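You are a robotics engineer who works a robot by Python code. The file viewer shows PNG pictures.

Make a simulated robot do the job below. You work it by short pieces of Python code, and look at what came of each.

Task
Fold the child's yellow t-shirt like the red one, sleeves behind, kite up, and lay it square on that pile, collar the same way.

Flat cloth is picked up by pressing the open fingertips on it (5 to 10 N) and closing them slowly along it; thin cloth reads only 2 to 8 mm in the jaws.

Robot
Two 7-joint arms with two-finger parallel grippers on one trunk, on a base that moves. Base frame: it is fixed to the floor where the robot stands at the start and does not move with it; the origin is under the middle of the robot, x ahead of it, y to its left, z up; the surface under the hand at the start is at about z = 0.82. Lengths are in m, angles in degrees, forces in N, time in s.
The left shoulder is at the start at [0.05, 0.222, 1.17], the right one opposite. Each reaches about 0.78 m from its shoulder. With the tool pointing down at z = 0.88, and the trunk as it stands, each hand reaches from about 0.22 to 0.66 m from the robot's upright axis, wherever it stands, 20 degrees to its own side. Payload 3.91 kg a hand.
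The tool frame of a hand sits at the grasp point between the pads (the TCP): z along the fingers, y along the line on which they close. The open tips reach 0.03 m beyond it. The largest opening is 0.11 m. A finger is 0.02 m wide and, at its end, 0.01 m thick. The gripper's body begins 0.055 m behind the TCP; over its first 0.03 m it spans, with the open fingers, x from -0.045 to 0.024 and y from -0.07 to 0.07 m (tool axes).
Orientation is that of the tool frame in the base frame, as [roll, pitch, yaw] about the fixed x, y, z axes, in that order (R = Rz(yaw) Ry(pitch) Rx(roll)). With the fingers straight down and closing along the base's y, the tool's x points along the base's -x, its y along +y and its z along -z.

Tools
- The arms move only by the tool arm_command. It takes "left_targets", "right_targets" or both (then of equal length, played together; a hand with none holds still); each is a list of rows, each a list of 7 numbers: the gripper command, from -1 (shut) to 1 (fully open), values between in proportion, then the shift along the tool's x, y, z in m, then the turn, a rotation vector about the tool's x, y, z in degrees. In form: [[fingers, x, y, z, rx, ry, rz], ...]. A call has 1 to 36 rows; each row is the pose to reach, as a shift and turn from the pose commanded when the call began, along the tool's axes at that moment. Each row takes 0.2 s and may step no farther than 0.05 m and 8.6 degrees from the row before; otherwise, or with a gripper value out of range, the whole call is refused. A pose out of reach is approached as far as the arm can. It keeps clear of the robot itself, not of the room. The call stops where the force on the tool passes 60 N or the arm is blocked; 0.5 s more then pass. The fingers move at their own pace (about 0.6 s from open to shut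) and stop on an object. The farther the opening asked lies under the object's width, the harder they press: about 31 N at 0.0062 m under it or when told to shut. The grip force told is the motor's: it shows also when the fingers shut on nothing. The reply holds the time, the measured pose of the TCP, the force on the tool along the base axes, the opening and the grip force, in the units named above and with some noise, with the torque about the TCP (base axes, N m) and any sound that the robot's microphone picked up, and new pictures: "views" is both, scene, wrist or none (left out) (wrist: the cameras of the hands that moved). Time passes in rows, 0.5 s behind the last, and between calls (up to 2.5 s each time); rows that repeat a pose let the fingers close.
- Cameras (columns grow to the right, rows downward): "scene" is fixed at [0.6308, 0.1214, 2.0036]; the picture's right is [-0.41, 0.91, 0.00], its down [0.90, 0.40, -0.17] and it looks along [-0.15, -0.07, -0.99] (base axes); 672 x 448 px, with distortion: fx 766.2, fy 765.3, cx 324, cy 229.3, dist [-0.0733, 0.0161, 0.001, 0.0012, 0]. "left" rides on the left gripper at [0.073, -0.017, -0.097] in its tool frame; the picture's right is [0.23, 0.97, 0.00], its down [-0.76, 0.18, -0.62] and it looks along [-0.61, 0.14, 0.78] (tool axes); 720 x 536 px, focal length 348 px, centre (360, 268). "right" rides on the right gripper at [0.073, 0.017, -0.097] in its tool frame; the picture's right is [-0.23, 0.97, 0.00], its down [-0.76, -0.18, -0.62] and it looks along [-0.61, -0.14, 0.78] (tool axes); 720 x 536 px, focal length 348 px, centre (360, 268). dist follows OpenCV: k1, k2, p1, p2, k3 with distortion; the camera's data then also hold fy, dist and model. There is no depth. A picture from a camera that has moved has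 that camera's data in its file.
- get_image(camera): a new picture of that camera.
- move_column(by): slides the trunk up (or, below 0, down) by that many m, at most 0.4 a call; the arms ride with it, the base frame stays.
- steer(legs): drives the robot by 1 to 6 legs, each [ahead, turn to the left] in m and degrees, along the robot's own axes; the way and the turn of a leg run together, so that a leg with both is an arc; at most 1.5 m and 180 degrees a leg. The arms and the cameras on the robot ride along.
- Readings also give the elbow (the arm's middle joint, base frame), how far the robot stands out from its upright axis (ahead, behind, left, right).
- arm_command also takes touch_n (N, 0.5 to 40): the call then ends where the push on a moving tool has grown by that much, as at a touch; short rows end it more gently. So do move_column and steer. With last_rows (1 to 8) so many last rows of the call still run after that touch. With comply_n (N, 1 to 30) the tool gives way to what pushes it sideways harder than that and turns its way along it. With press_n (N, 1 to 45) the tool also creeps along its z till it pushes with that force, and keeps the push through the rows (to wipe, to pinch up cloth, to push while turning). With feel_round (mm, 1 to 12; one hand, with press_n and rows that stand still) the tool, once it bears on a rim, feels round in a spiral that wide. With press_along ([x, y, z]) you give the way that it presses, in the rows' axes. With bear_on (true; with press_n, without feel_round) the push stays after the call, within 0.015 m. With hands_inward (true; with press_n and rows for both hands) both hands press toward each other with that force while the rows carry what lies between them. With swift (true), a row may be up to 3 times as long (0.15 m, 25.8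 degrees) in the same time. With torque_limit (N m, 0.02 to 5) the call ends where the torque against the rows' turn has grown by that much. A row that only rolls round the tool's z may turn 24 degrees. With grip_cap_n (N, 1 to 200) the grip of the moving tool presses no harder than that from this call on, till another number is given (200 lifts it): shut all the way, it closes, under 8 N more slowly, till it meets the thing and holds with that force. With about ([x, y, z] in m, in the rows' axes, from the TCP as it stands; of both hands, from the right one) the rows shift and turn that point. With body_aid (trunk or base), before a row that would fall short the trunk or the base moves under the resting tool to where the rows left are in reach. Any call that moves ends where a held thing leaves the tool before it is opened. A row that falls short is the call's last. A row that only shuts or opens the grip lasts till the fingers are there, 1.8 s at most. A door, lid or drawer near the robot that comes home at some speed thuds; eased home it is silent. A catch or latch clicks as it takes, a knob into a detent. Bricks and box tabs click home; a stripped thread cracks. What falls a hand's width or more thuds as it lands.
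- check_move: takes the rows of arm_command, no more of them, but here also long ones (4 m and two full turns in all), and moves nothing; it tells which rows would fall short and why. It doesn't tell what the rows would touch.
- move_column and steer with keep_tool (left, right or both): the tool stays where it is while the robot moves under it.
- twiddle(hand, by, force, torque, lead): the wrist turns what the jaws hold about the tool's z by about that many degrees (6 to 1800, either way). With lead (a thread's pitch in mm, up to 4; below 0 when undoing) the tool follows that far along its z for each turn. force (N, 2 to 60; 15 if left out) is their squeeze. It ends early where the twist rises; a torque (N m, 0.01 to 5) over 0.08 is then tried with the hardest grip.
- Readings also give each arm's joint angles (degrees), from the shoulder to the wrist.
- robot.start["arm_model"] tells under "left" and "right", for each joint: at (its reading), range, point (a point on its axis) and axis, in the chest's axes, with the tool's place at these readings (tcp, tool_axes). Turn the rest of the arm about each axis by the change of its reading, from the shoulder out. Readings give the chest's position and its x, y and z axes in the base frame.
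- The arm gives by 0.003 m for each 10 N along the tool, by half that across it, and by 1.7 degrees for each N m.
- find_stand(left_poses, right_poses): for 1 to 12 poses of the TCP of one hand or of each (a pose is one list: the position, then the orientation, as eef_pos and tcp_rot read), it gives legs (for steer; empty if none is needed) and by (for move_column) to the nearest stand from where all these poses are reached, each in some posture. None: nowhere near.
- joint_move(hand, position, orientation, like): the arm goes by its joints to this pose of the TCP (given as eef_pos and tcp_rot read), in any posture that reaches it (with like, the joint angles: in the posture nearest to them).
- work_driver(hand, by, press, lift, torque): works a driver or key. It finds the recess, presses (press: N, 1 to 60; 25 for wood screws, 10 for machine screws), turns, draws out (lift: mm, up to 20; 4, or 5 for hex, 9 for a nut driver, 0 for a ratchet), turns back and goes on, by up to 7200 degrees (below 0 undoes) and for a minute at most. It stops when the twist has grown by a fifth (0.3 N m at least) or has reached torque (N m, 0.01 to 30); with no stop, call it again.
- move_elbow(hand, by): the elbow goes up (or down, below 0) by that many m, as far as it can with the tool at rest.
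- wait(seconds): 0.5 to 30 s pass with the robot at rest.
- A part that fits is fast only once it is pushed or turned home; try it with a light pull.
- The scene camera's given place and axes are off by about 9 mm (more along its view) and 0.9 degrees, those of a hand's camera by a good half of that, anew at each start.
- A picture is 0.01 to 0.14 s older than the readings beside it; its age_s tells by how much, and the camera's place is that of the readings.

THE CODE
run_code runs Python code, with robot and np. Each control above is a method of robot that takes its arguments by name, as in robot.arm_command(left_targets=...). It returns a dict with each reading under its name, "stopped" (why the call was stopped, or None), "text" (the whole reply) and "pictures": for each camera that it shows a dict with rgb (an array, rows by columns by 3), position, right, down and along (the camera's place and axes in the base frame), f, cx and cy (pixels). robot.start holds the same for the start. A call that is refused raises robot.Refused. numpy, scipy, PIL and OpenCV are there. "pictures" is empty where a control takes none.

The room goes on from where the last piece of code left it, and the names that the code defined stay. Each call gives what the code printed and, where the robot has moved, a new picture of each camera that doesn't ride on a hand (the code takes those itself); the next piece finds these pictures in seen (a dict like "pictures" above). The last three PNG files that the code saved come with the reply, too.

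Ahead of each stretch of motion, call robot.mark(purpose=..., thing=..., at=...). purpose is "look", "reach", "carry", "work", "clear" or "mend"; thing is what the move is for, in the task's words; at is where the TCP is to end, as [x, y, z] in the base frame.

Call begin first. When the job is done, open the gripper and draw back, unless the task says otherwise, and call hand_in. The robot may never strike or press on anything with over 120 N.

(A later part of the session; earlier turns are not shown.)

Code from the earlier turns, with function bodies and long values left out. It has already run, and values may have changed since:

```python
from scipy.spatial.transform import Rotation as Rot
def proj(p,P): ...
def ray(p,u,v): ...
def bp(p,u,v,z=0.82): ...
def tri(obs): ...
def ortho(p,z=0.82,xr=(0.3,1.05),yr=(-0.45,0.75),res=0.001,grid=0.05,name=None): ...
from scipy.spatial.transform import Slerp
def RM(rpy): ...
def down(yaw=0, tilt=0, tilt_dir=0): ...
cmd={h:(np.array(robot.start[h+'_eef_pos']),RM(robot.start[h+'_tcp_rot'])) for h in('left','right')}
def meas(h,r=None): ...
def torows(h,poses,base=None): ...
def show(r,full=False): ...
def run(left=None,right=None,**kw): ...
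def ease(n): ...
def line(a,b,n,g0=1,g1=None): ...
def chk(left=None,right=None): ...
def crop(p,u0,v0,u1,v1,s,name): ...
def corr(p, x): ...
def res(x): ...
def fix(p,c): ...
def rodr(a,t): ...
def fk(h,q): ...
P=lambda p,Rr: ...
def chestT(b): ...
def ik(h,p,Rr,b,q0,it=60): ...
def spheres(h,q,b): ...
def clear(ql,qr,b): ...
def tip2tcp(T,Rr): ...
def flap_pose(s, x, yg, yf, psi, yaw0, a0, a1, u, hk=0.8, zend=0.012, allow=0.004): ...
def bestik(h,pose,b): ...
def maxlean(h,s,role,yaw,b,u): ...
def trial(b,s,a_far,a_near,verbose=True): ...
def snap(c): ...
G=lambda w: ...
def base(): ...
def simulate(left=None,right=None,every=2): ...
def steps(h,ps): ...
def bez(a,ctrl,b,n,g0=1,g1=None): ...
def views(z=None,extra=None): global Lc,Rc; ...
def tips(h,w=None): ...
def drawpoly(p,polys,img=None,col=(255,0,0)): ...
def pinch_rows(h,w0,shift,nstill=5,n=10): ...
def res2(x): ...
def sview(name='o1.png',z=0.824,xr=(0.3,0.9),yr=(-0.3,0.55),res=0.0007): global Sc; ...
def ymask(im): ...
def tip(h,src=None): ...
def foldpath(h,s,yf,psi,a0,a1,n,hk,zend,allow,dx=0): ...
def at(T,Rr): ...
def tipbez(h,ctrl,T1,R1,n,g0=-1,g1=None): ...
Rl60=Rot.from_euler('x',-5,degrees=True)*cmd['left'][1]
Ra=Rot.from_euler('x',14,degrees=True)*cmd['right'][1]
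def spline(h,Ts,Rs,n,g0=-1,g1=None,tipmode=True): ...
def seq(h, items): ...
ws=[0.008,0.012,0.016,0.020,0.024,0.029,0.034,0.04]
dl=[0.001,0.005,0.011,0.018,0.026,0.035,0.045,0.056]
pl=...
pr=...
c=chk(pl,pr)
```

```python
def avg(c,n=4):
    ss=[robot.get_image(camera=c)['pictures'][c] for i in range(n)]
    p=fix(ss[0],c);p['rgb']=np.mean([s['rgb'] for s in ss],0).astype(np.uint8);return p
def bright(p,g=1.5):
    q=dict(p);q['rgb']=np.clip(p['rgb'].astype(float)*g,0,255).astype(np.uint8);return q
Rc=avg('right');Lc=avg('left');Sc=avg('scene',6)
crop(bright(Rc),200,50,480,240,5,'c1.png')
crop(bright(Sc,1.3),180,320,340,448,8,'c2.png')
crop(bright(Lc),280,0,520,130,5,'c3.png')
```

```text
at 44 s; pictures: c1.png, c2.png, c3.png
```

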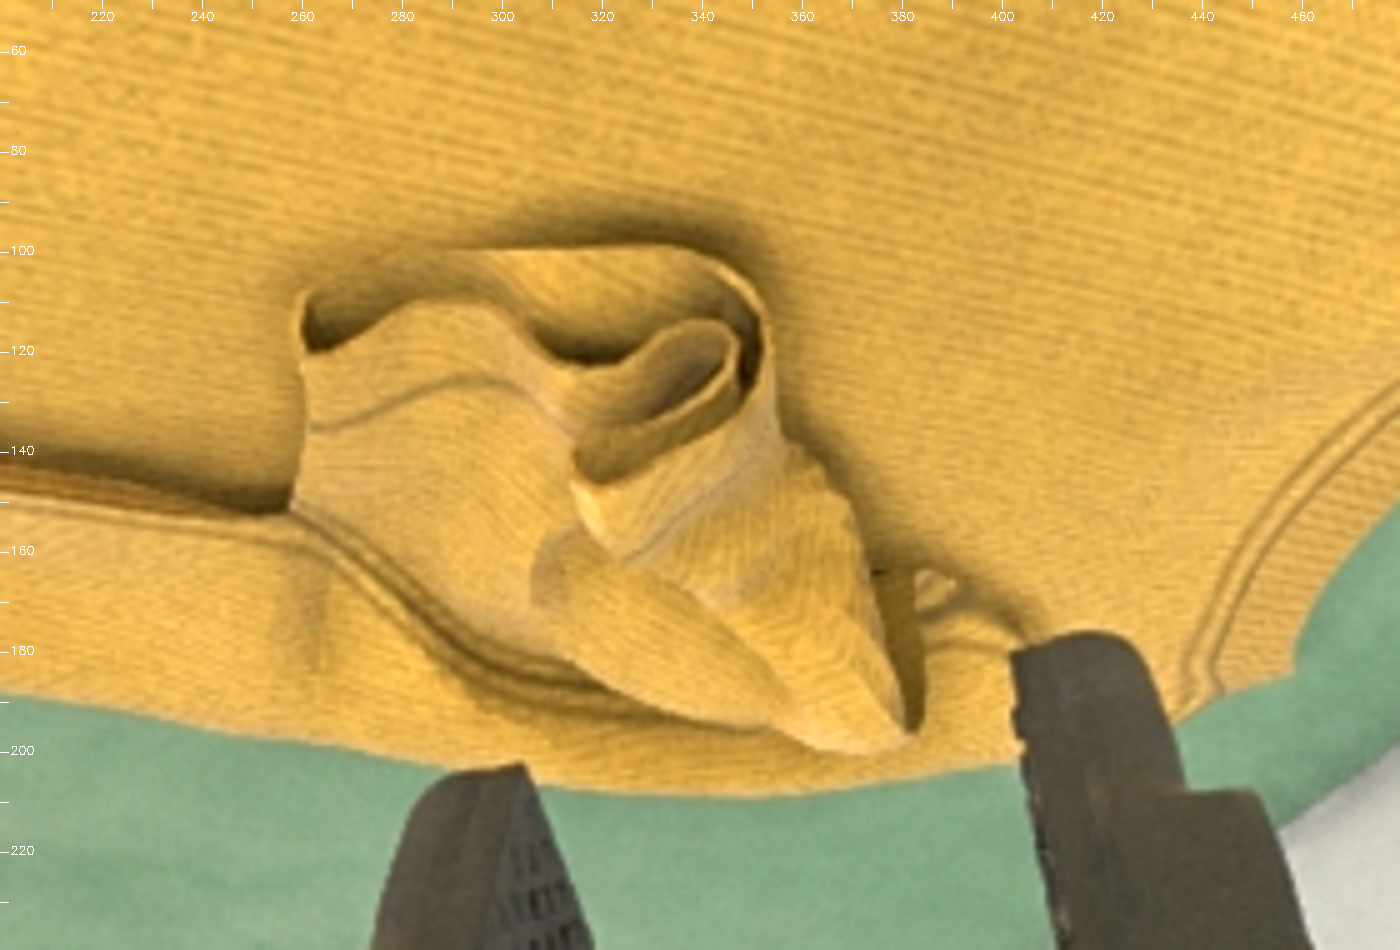

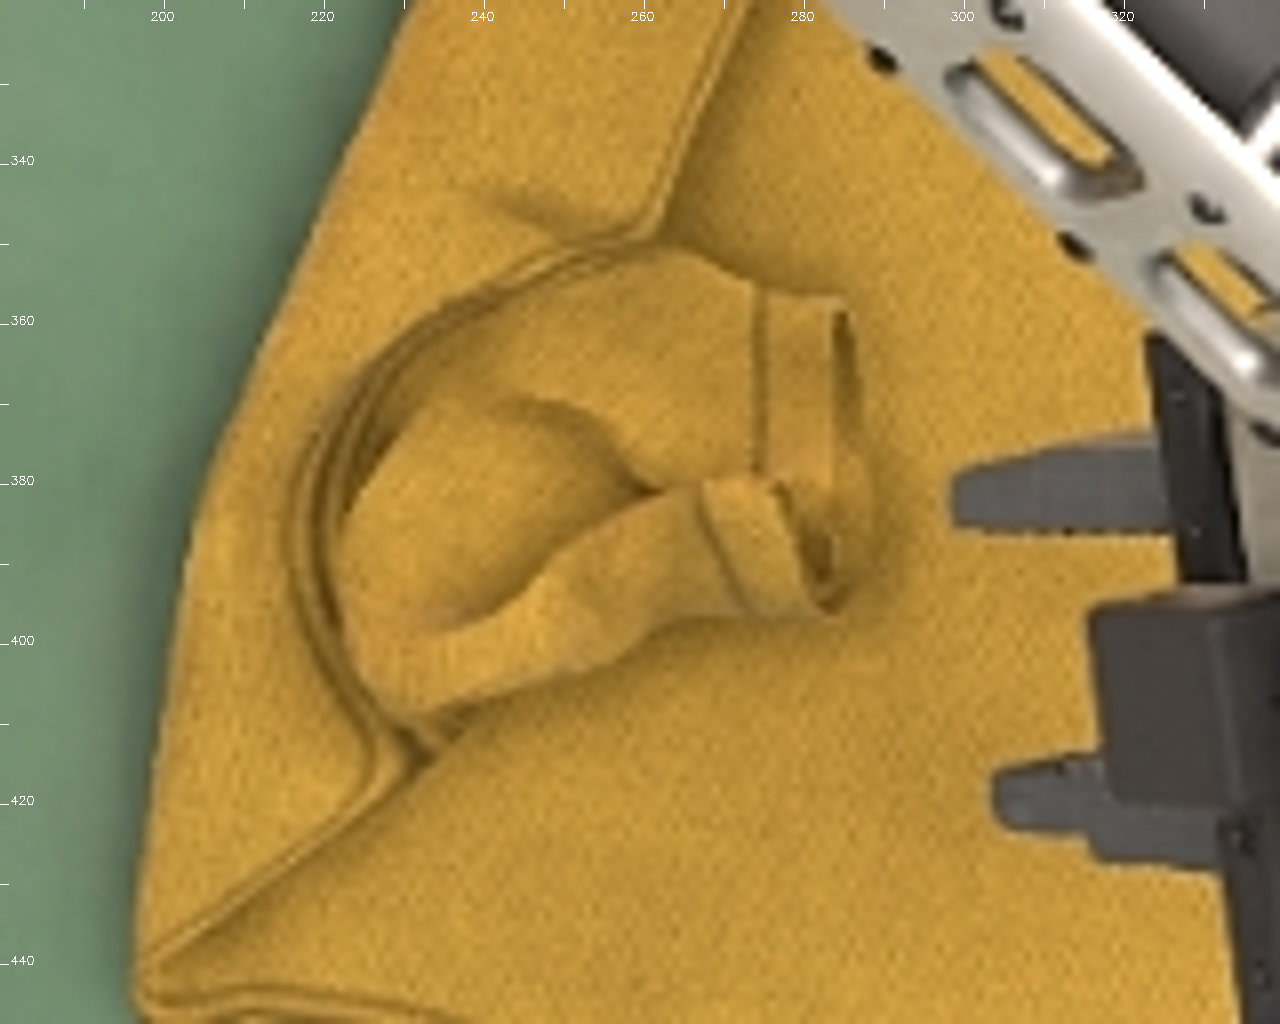

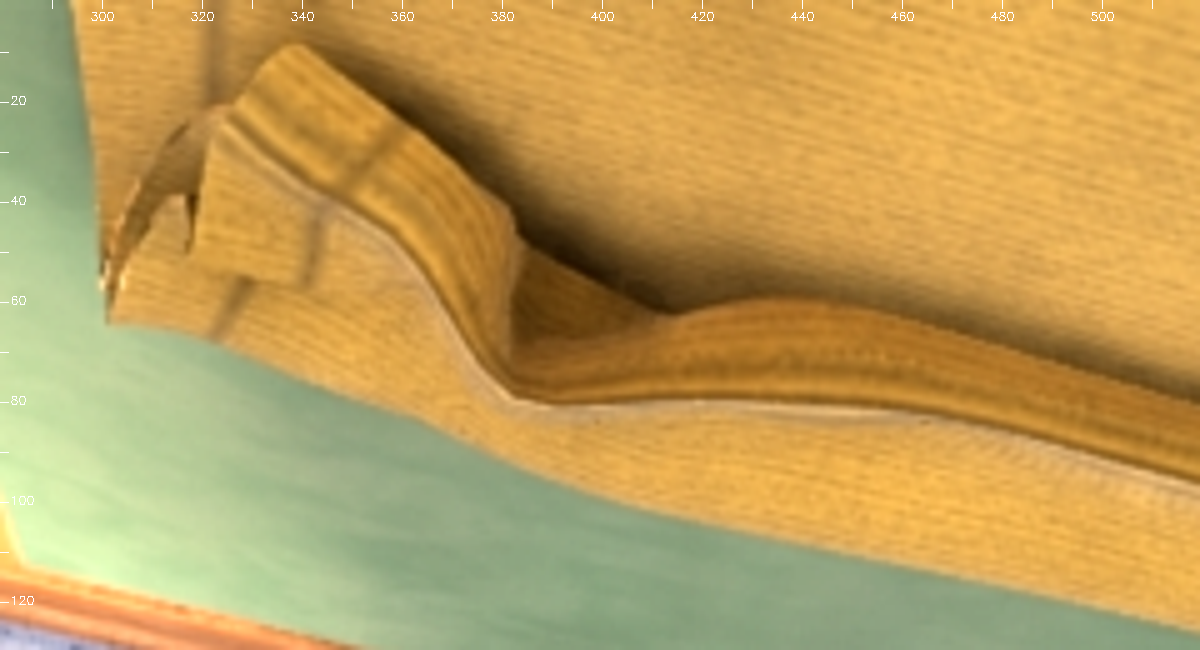

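```python
for n,(a,b) in dict(tip=((316,144),(276,380)),tipseam=((324,161),(267.5,380.5)),hump=((372,199),(228,407)),bend=((353,118),(284,396)),low=((261,120),(284,357)),armpit=((258,151),(261,349)),shoulder=((387,164),(233,415)),inner=((340,113),(282,391)),lowmid=((320,99),(289,382))).items():
    X,e=tri([(Rc,*a),(Sc,*b)]);print(n,np.round(X,4),e)
print(Rc['position'],Rc['along'])
```

```text
tip [0.6824 0.0623 0.8453] [array([1.1, 0.1]), array([ 0.1, -0.5])]
tipseam [0.689  0.0516 0.8492] [array([-0.8, -0. ]), array([-0.1,  0.3])]
hump [0.7432 0.0126 0.8491] [array([ 4.5, -0. ]), array([ 0.1, -2.6])]
bend [0.6998 0.0822 0.8378] [array([0.5, 0. ]), array([ 0. , -0.2])]
low [0.6483 0.0591 0.8329] [array([-0.7, -0.1]), array([-0.1,  0.3])]
armpit [0.6503 0.0223 0.8292] [array([0.8, 0.1]), array([ 0.1, -0.3])]
shoulder [0.7543 0.0217 0.8203] [array([ 4. , -0.1]), array([-0. , -2.2])]
inner [0.6943 0.0762 0.8306] [array([1.2, 0. ]), array([ 0.1, -0.5])]
lowmid [0.6794 0.0807 0.8281] [array([-1. , -0.1]), array([-0.1,  0.4])]
[0.63682896 0.24173361 0.98330398] [ 0.34563773 -0.89183524 -0.29182952]
at 44 s; pictures: none, as the robot has not moved
```

```python
E=np.array([0.688,0.053,0.0]);cdir=np.array([0.70,0.714,0])
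Rg=down(-44.5,22,45.5)
zt_=Rg.apply([0,0,1]);print(zt_,Rg.apply([0,1,0]))
Tg=E+0.006*cdir+[0,0,0.841]
pr=tipbez('right',[[0.678,0.06,0.915]],Tg-0.028*zt_,Rg,10,G(0.04),G(0.034))
print(steps('right',pr));simulate(None,pr);c=chk(None,pr)
if 'every row is in reach' in c['text']:
    robot.mark(purpose='mend',thing="yellow t-shirt's bunched right sleeve",at=list(pr[-1][0]))
    r=run(None,pr);views()
    crop(bright(avg('right')),200,60,520,300,4,'c1.png')
```

```text
[ 0.26256523  0.26718832 -0.92718385] [0.64987175 0.6613143  0.37460659]
(np.float64(0.0136), np.float64(5.75))
ik err [0. 0.] min clear 0.062 at 3 wall 0.14 [  95.   57. -135.  141.   47.   -4.   12.] [  86.   27. -104.   97. -107.   56.  -59.]
every row is in reach
t 46.4 stopped None
  left [0.4381, 0.1191, 0.9384] [-179.9, 60.0, 90.2] F [-2.8, -0.5, -3.7] gap 0.0402 0.0 elb [0.424, 0.536, 1.172] [95.0, 56.6, -134.6, 140.6, 46.9, -3.5, 11.7]
  right [0.6776, 0.0424, 0.896] [158.6, 0.1, 135.4] F [-0.9, 0.4, -2.4] gap 0.0336 0.0 elb [0.522, -0.264, 1.15] [86.6, 26.5, -104.2, 96.9, -106.3, 56.0, -59.1]
  base [0.1963, 0.0738, -0.0] chest [0.1975, 0.0738, 1.1708]
  > right joints allow a turn about the tool's z of: [270.0, -110.0]
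at 46 s; pictures: scene, w.png, c1.png
```

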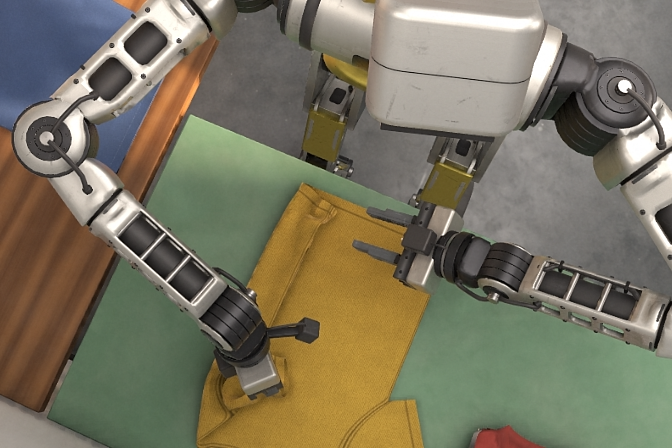

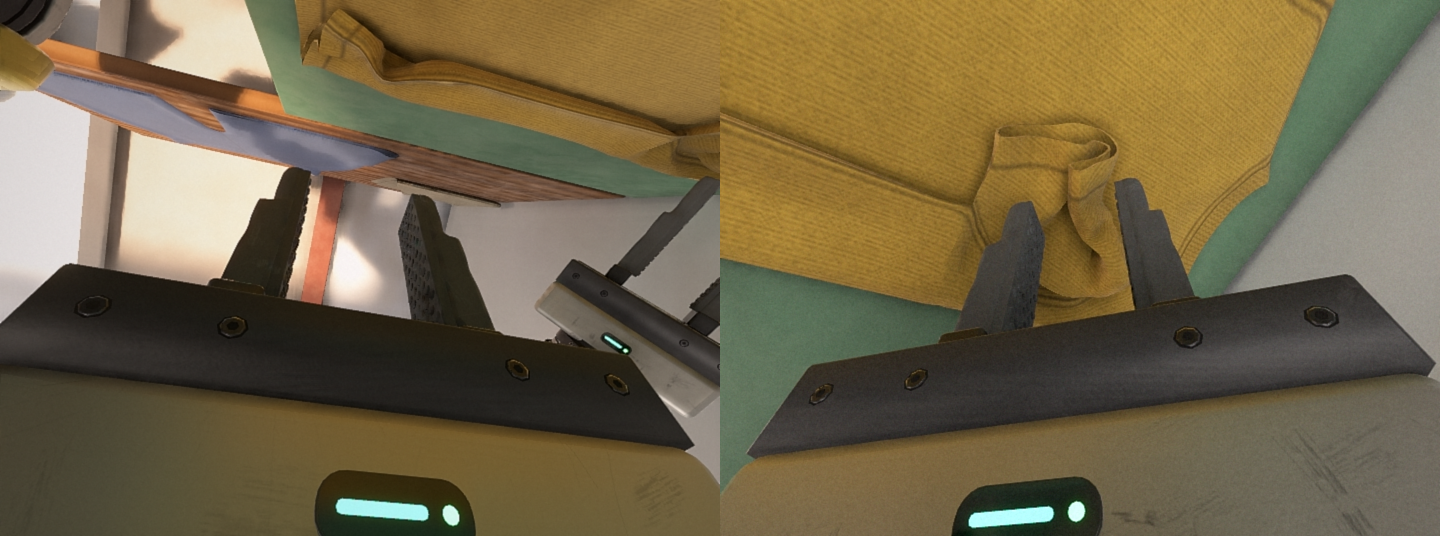

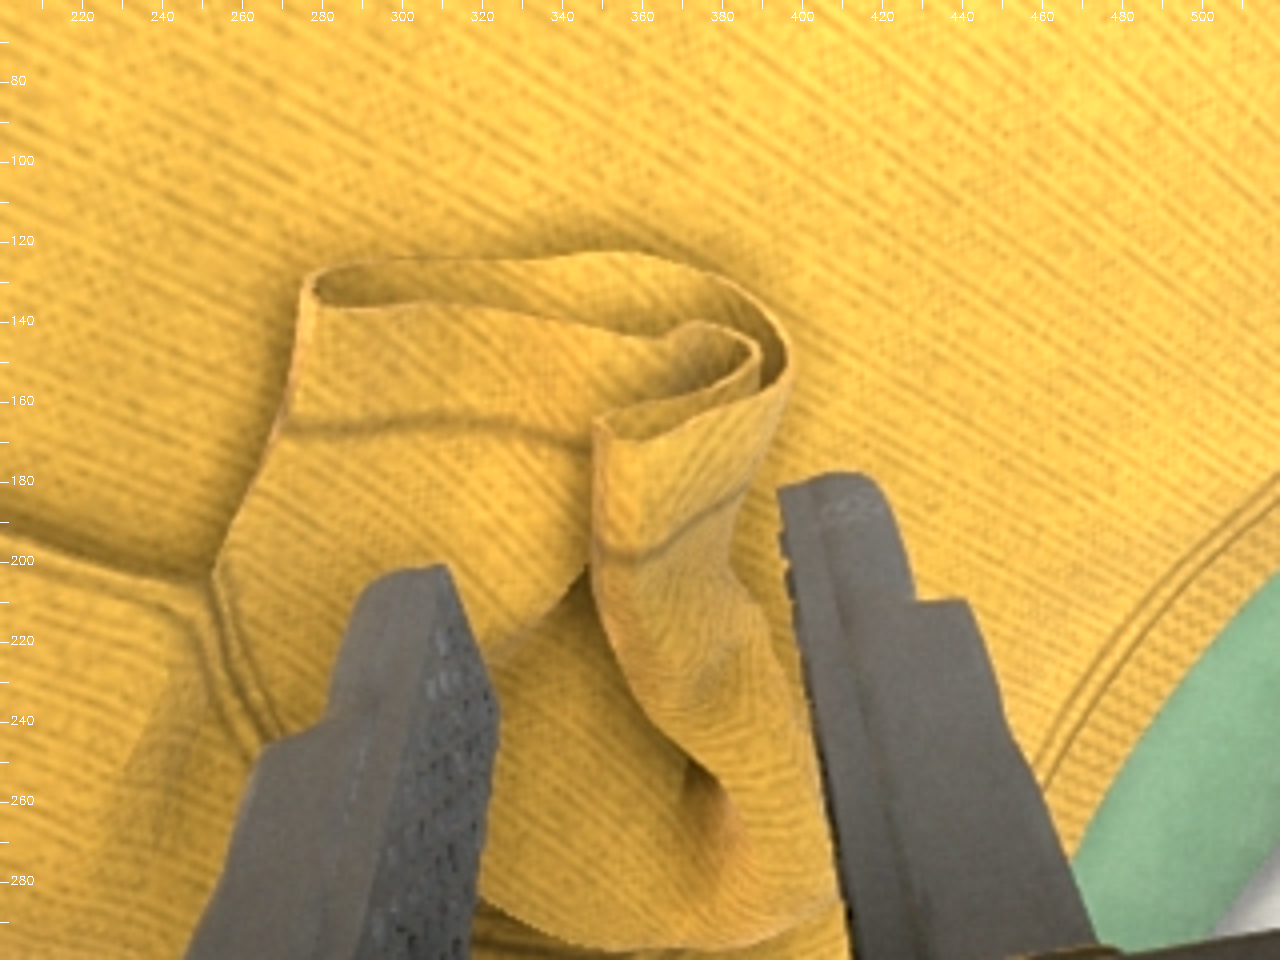

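```python
Tg=E+0.008*cdir+[0,0,0.8425]
pr=tipbez('right',[],Tg,Rg,4,G(0.034))
Tg2=E+0.012*cdir+[0,0,0.838]
for i,w in enumerate([0.028,0.022,0.016,0.010,0.004,0,0]):
    s=min(1,(i+1)/5);pr.append((tip2tcp(Tg+(Tg2-Tg)*s,Rg),Rg,G(w)))
robot.mark(purpose='mend',thing="yellow t-shirt's bunched right sleeve",at=list(pr[-1][0]))
r=run(None,pr);views()
crop(bright(avg('right')),200,60,520,300,4,'c1.png')
```

```text
t 53.5 stopped None
  left [0.4381, 0.119, 0.9384] [-179.9, 60.0, 90.2] F [-2.9, -0.6, -3.7] gap 0.0402 0.0 elb [0.424, 0.536, 1.172] [95.0, 56.5, -134.6, 140.6, 46.9, -3.5, 11.7]
  right [0.6884, 0.0542, 0.8665] [158.4, 0.3, 135.5] F [-2.2, -1.5, -2.5] gap 0.0026 12.7 elb [0.527, -0.246, 1.132] [83.2, 22.8, -105.1, 91.0, -108.3, 53.3, -60.1]
  base [0.1963, 0.0737, -0.0] chest [0.1976, 0.0737, 1.1708]
  > right joints allow a turn about the tool's z of: [270.0, -110.0]
at 54 s; pictures: scene, w.png, c1.png
```

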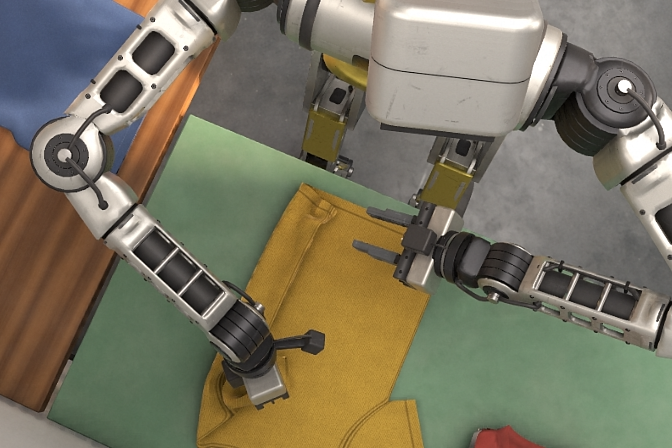

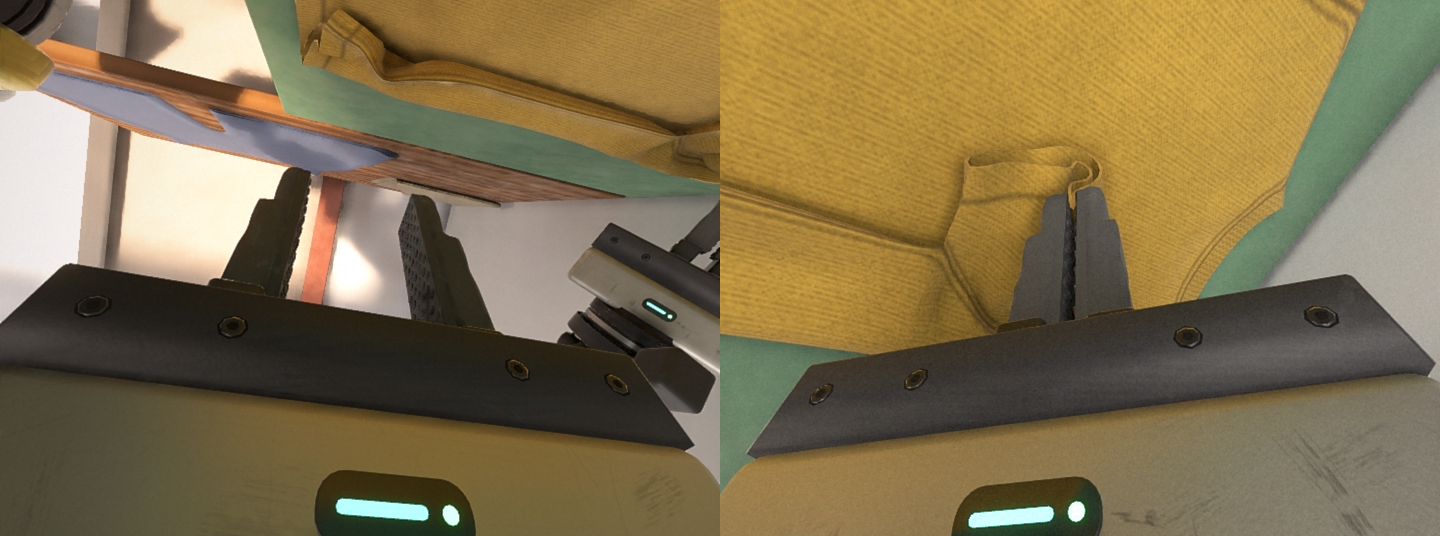

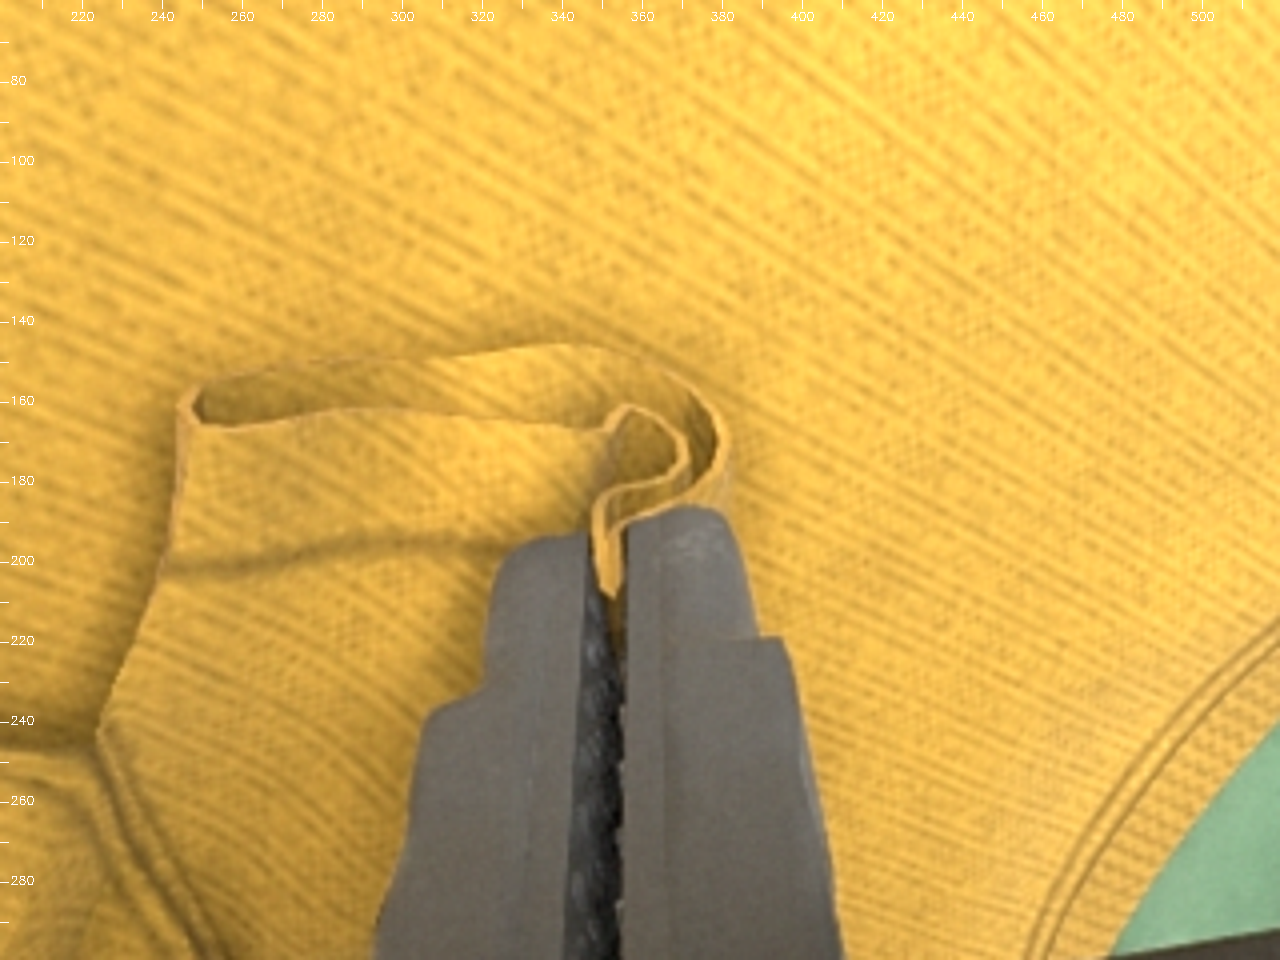

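```python
Ro=down(10,18,135)
pr=spline('right',[[0.712,0.055,0.89],[0.72,-0.02,0.94],[0.722,-0.112,0.932]],[down(-40,10,60),down(-15,10,140),Ro],14)
print(steps('right',pr));simulate(None,pr);c=chk(None,pr)
if 'every row is in reach' in c['text']:
    robot.mark(purpose='mend',thing="yellow t-shirt's right sleeve and shoulder",at=list(pr[-1][0]))
    r=run(None,pr);views();sview()
```

```text
(np.float64(0.0224), np.float64(6.37))
ik err [0. 0.] min clear 0.106 at 0 wall 0.057 [  95.   56. -135.  141.   47.   -4.   12.] [  88.   32.  -93.   62.  -72.   91. -160.]
every row is in reach
t 56.8 stopped None
  left [0.4381, 0.1191, 0.9384] [-179.9, 60.0, 90.2] F [-2.8, -0.4, -3.4] gap 0.0402 0.1 elb [0.424, 0.536, 1.172] [95.3, 56.5, -134.8, 140.8, 47.0, -3.5, 11.8]
  right [0.7291, -0.1173, 0.9617] [165.4, -10.6, -168.7] F [-0.9, 0.4, -0.4] gap 0.0026 12.0 elb [0.513, -0.285, 1.16] [88.1, 31.0, -92.1, 61.0, -72.7, 91.6, -160.2]
  base [0.1963, 0.0737, -0.0] chest [0.1976, 0.0738, 1.1697]
  > right joints allow a turn about the tool's z of: [340.0, -10.0]
at 57 s; pictures: scene, w.png, o1.png
```

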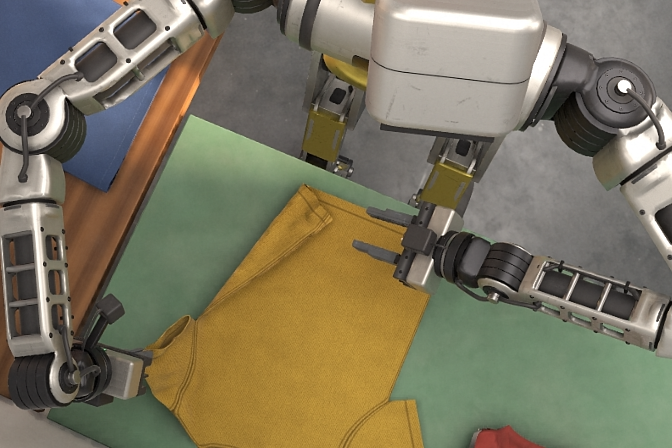

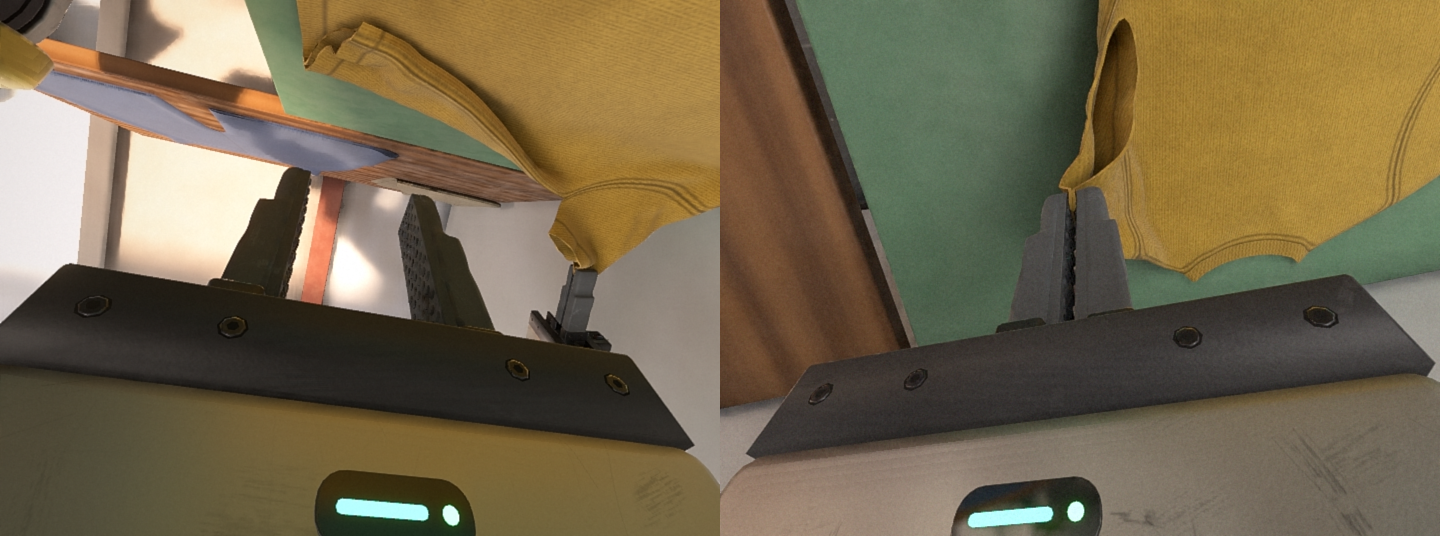

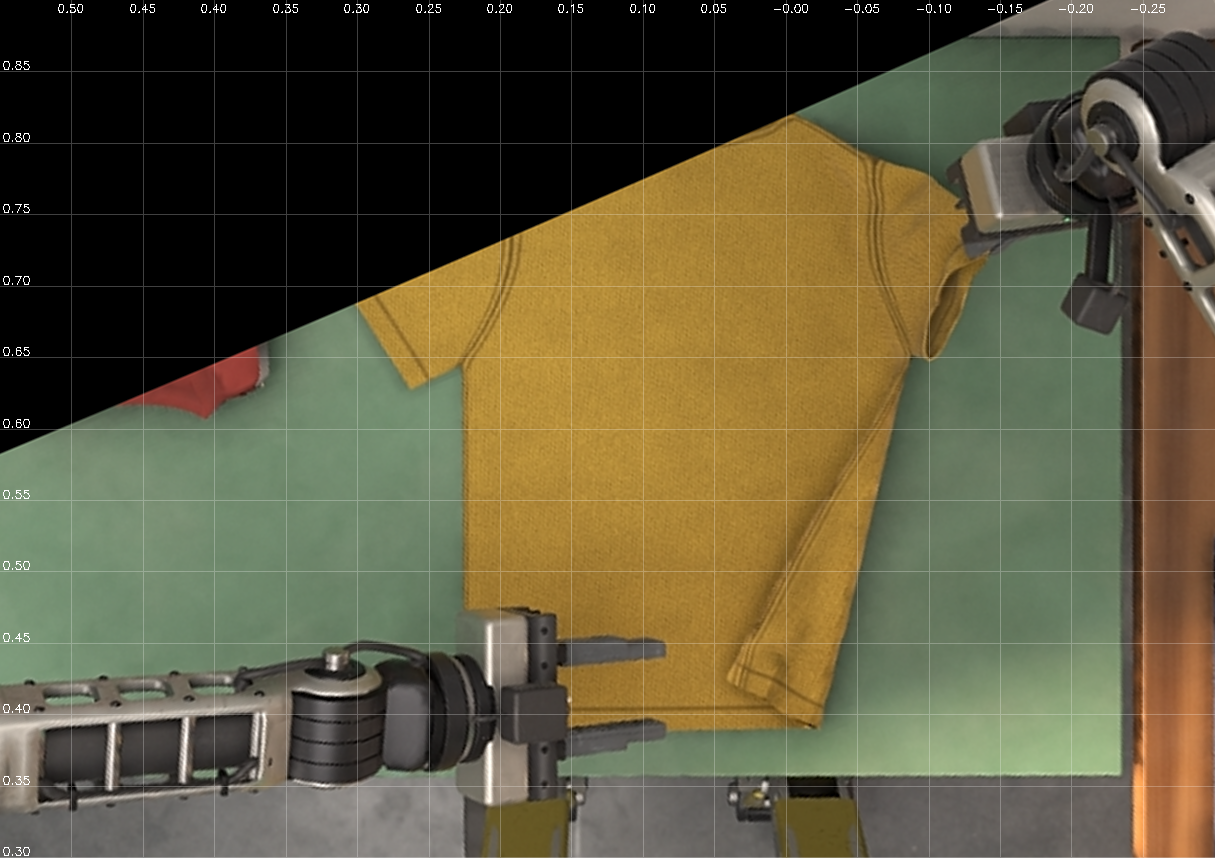

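```python
Re=down(-50,10,-90)
pr=spline('right',[[0.724,-0.04,0.938],[0.724,0.04,0.908],[0.723,0.098,0.852]],[down(-5,10,180),down(-30,10,-110),Re],16)
print(steps('right',pr));simulate(None,pr);c=chk(None,pr)
if 'every row is in reach' in c['text']:
    robot.mark(purpose='work',thing="fold the yellow t-shirt's right side in",at=list(pr[-1][0]))
    r=run(None,pr);views();sview()
```

```text
(np.float64(0.0199), np.float64(6.13))
ik err [0. 0.] min clear 0.129 at 13 wall 0.058 [  95.   56. -135.  141.   47.   -4.   12.] [  84.  -11. -106.   41.  -88.   84.  -77.]
every row is in reach
t 61.0 stopped None
  left [0.4381, 0.1192, 0.9384] [-179.9, 60.0, 90.2] F [-2.8, -0.5, -3.4] gap 0.0402 0.0 elb [0.424, 0.536, 1.172] [95.2, 56.5, -134.7, 140.7, 47.0, -3.5, 11.8]
  right [0.7234, 0.1041, 0.882] [-173.3, 7.8, 130.3] F [-1.4, -1.2, -2.6] gap 0.0026 12.6 elb [0.533, -0.068, 1.137] [84.7, -12.0, -107.5, 39.6, -87.0, 83.7, -77.6]
  base [0.1963, 0.0738, -0.0] chest [0.1976, 0.074, 1.17]
  > right joints allow a turn about the tool's z of: [250.0, -90.0]
at 61 s; pictures: scene, w.png, o1.png
```

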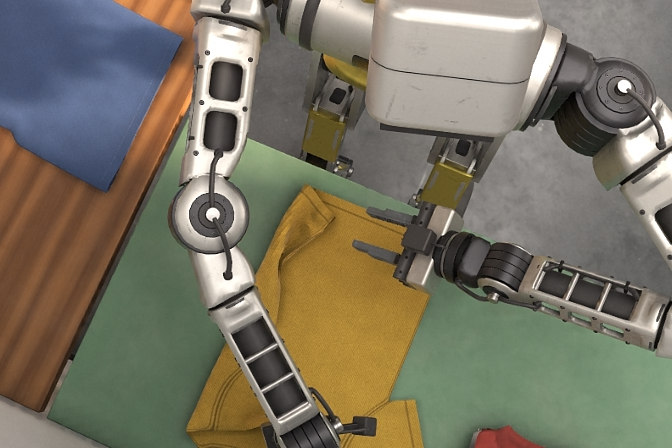

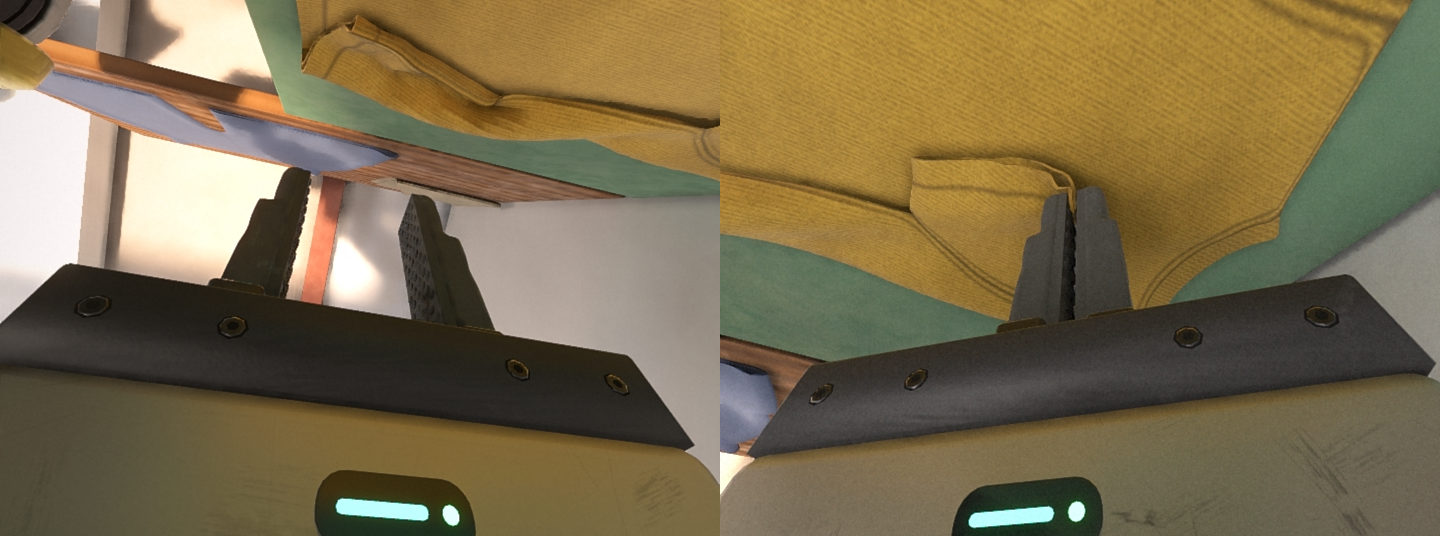

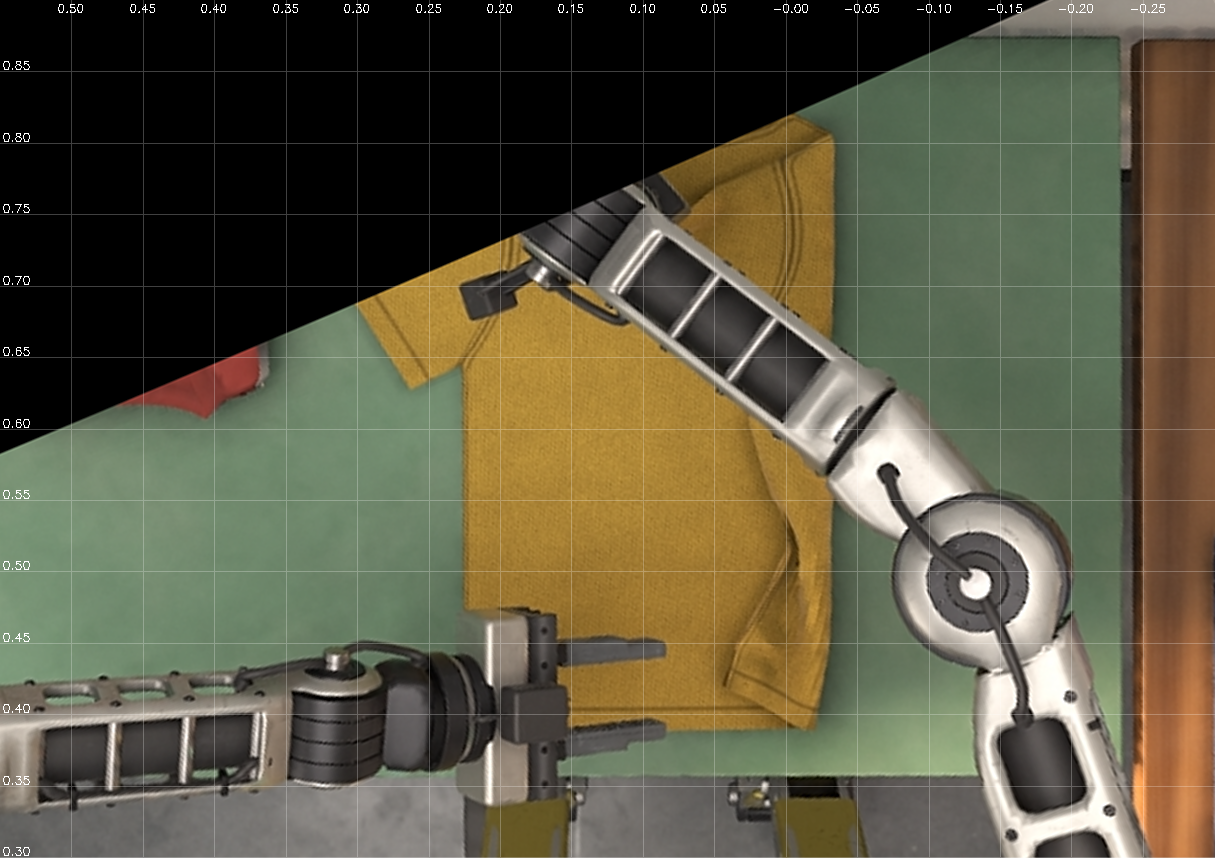

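```python
Lc=avg('left');Sc=avg('scene',6)
crop(bright(Lc),280,0,640,160,4,'c1.png')
crop(bright(Sc,1.3),240,170,360,320,7,'c2.png')
```

```text
at 61 s; pictures: c1.png, c2.png
```

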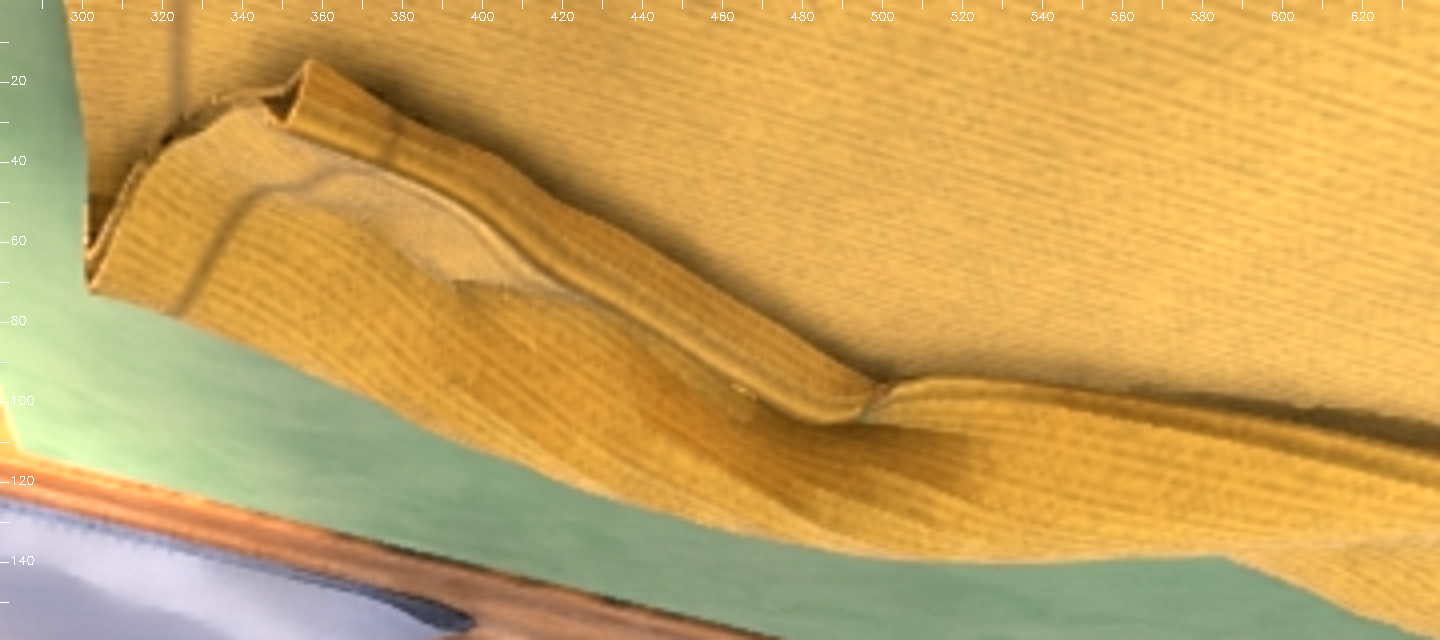

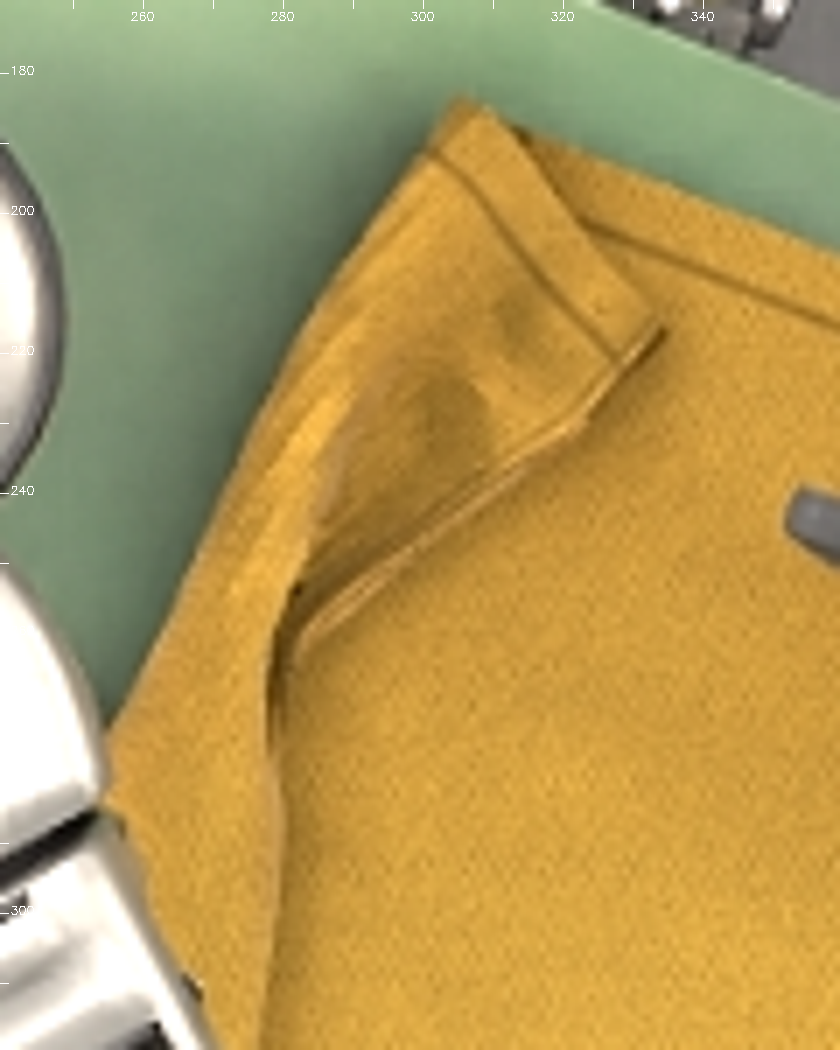

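```python
for n,(a,b) in dict(corner=((350,31),(333,215.5)),cornerlow=((357,15),(334.5,217)),stitch=((375,41),(328,221)),kink=((396,50),(321,230)),tuck=((487,104),(283,261)),foldhem=((302,72),(306,184))).items():
    X,e=tri([(Lc,*a),(Sc,*b)]);print(n,np.round(X,4),e)
for uv in((480,136),(520,140),(440,127)):
    d=ray(Lc,*uv);t=(-0.018-Lc['position'][1])/d[1];print(Lc['position']+t*d)
```

```text
corner [0.4212 0.0411 0.8319] [array([-0.9, -0. ]), array([-0.1,  0.3])]
cornerlow [0.4223 0.0438 0.8251] [array([-2.9, -0.1]), array([-0.3,  0.9])]
stitch [0.4338 0.0377 0.8321] [array([-3.8, -0. ]), array([-0.3,  1.3])]
kink [0.4487 0.033  0.8309] [array([ 0., -0.]), array([ 0., -0.])]
tuck [5.188e-01 5.000e-04 8.343e-01] [array([-4.4,  0.2]), array([0. , 1.9])]
foldhem [ 0.3937 -0.0164  0.8383] [array([-1.2, -0.1]), array([-0.2,  0.5])]
[ 0.53004754 -0.018       0.84930518]
[ 0.56181101 -0.018       0.84496598]
[ 0.49839193 -0.018       0.8501208 ]
at 61 s; pictures: none, as the robot has not moved
```

```python
Rk=down(-16,8,164)
nrm=np.array([0.276,0.961,0]);K0=np.array([0.431,0.0385,0.0])
Tk=K0-0.004*nrm+[0,0,0.840]
pl=tipbez('left',[[0.435,0.04,0.90]],Tk,Rk,15,G(0.04),G(0.024))
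print(steps('left',pl));simulate(pl,None);c=chk(pl,None)
if 'every row is in reach' in c['text']:
    robot.mark(purpose='mend',thing="yellow t-shirt's right hem corner",at=list(pl[-1][0]))
    r=run(pl,None)
    Lc=avg('left');T=tips('left');T2=[t-[0,0,0.0145] for t in T]
    q=bright(Lc);q['rgb']=drawpoly(q,T2,drawpoly(q,T),(0,0,255));crop(q,220,60,540,300,4,'c1.png')
```

```text
(np.float64(0.0098), np.float64(8.1))
ik err [0.038 0.   ] min clear 0.038 at 14 wall 0.076 [ 70.   6. -96. 112.  76. -90.  91.] [  85.  -12. -108.   40.  -87.   84.  -78.]
left hand would fall short: row 3, 4, 5, 6, 7, 8 (row 3: joint 4 at its end (1 is at the shoulder); short by 0.005 m and 5.0 degrees; another posture of the arm reaches the last pose; with body_aid the robot looks for a place from which the rows are in reach)
at 61 s; pictures: scene
```

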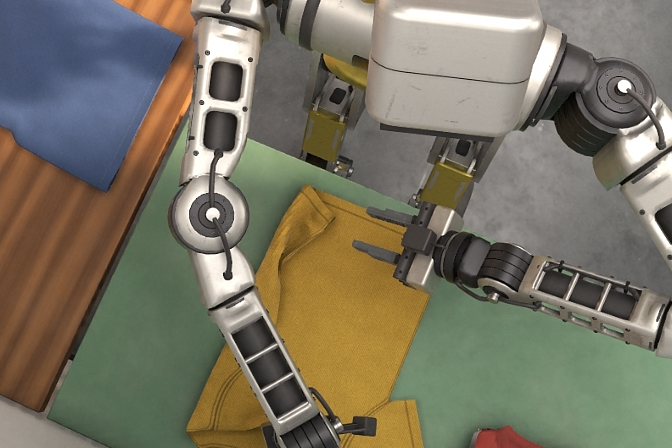

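```python
Rk=down(-20,6,-100)
def spline2(h,Ts,Rs,ds,n,g0,g1):
    from scipy.interpolate import CubicSpline
    T=np.array([tip(h)]+list(Ts),float);RR=Rot.concatenate([cmd[h][1]]+list(Rs));d=np.r_[0,ds]
    cs=CubicSpline(d,T,bc_type='natural');sl=Slerp(d,RR)
    return [(tip2tcp(cs(s),sl(s)),sl(s),g0+(g1-g0)*s) for s in np.minimum(ease(n),1)]
Tk=K0-0.004*nrm+[0,0,0.840]
pl=spline2('left',[[0.44,0.05,0.885],Tk],[down(-72,25,-90),Rk],[0.45,1],17,G(0.04),G(0.024))
print(steps('left',pl));simulate(pl,None)
ext=[at(Tk+[0,0,-0.015],Rk)+(-1,),at([0.397,0.036,0.845],Rk)+(-1,)]
c=chk(pl+ext,None)
if 'every row is in reach' in c['text']:
    robot.mark(purpose='mend',thing="yellow t-shirt's right hem corner",at=list(pl[-1][0]))
    r=run(pl,None)
    Lc=avg('left');T=tips('left');T2=[t-[0,0,0.0145] for t in T]
    q=bright(Lc);q['rgb']=drawpoly(q,T2,drawpoly(q,T),(0,0,255));crop(q,220,60,540,300,4,'c1.png')
```

```text
(np.float64(0.0095), np.float64(7.4))
ik err [0.007 0.   ] min clear 0.067 at 16 wall 0.076 [  80.    8. -106.  121.   71.  -74.   96.] [  85.  -12. -108.   40.  -87.   84.  -78.]
every row is in reach
t 65.1 stopped None
  left [0.4314, 0.0382, 0.8676] [-174.2, 1.1, 160.0] F [-0.1, 0.0, 1.0] gap 0.0252 0.0 elb [0.54, 0.319, 1.116] [80.7, 8.2, -107.1, 120.9, 70.6, -73.7, 96.2]
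  right [0.7232, 0.1037, 0.8819] [-173.4, 7.7, 130.4] F [-1.9, -2.6, -1.9] gap 0.0026 12.6 elb [0.533, -0.069, 1.137] [84.7, -11.9, -107.4, 39.8, -86.9, 83.7, -77.5]
  base [0.1963, 0.0737, -0.0] chest [0.1975, 0.0738, 1.1698]
  > left joints allow a turn about the tool's z of: [270.0, -100.0]
at 65 s; pictures: scene, c1.png
```

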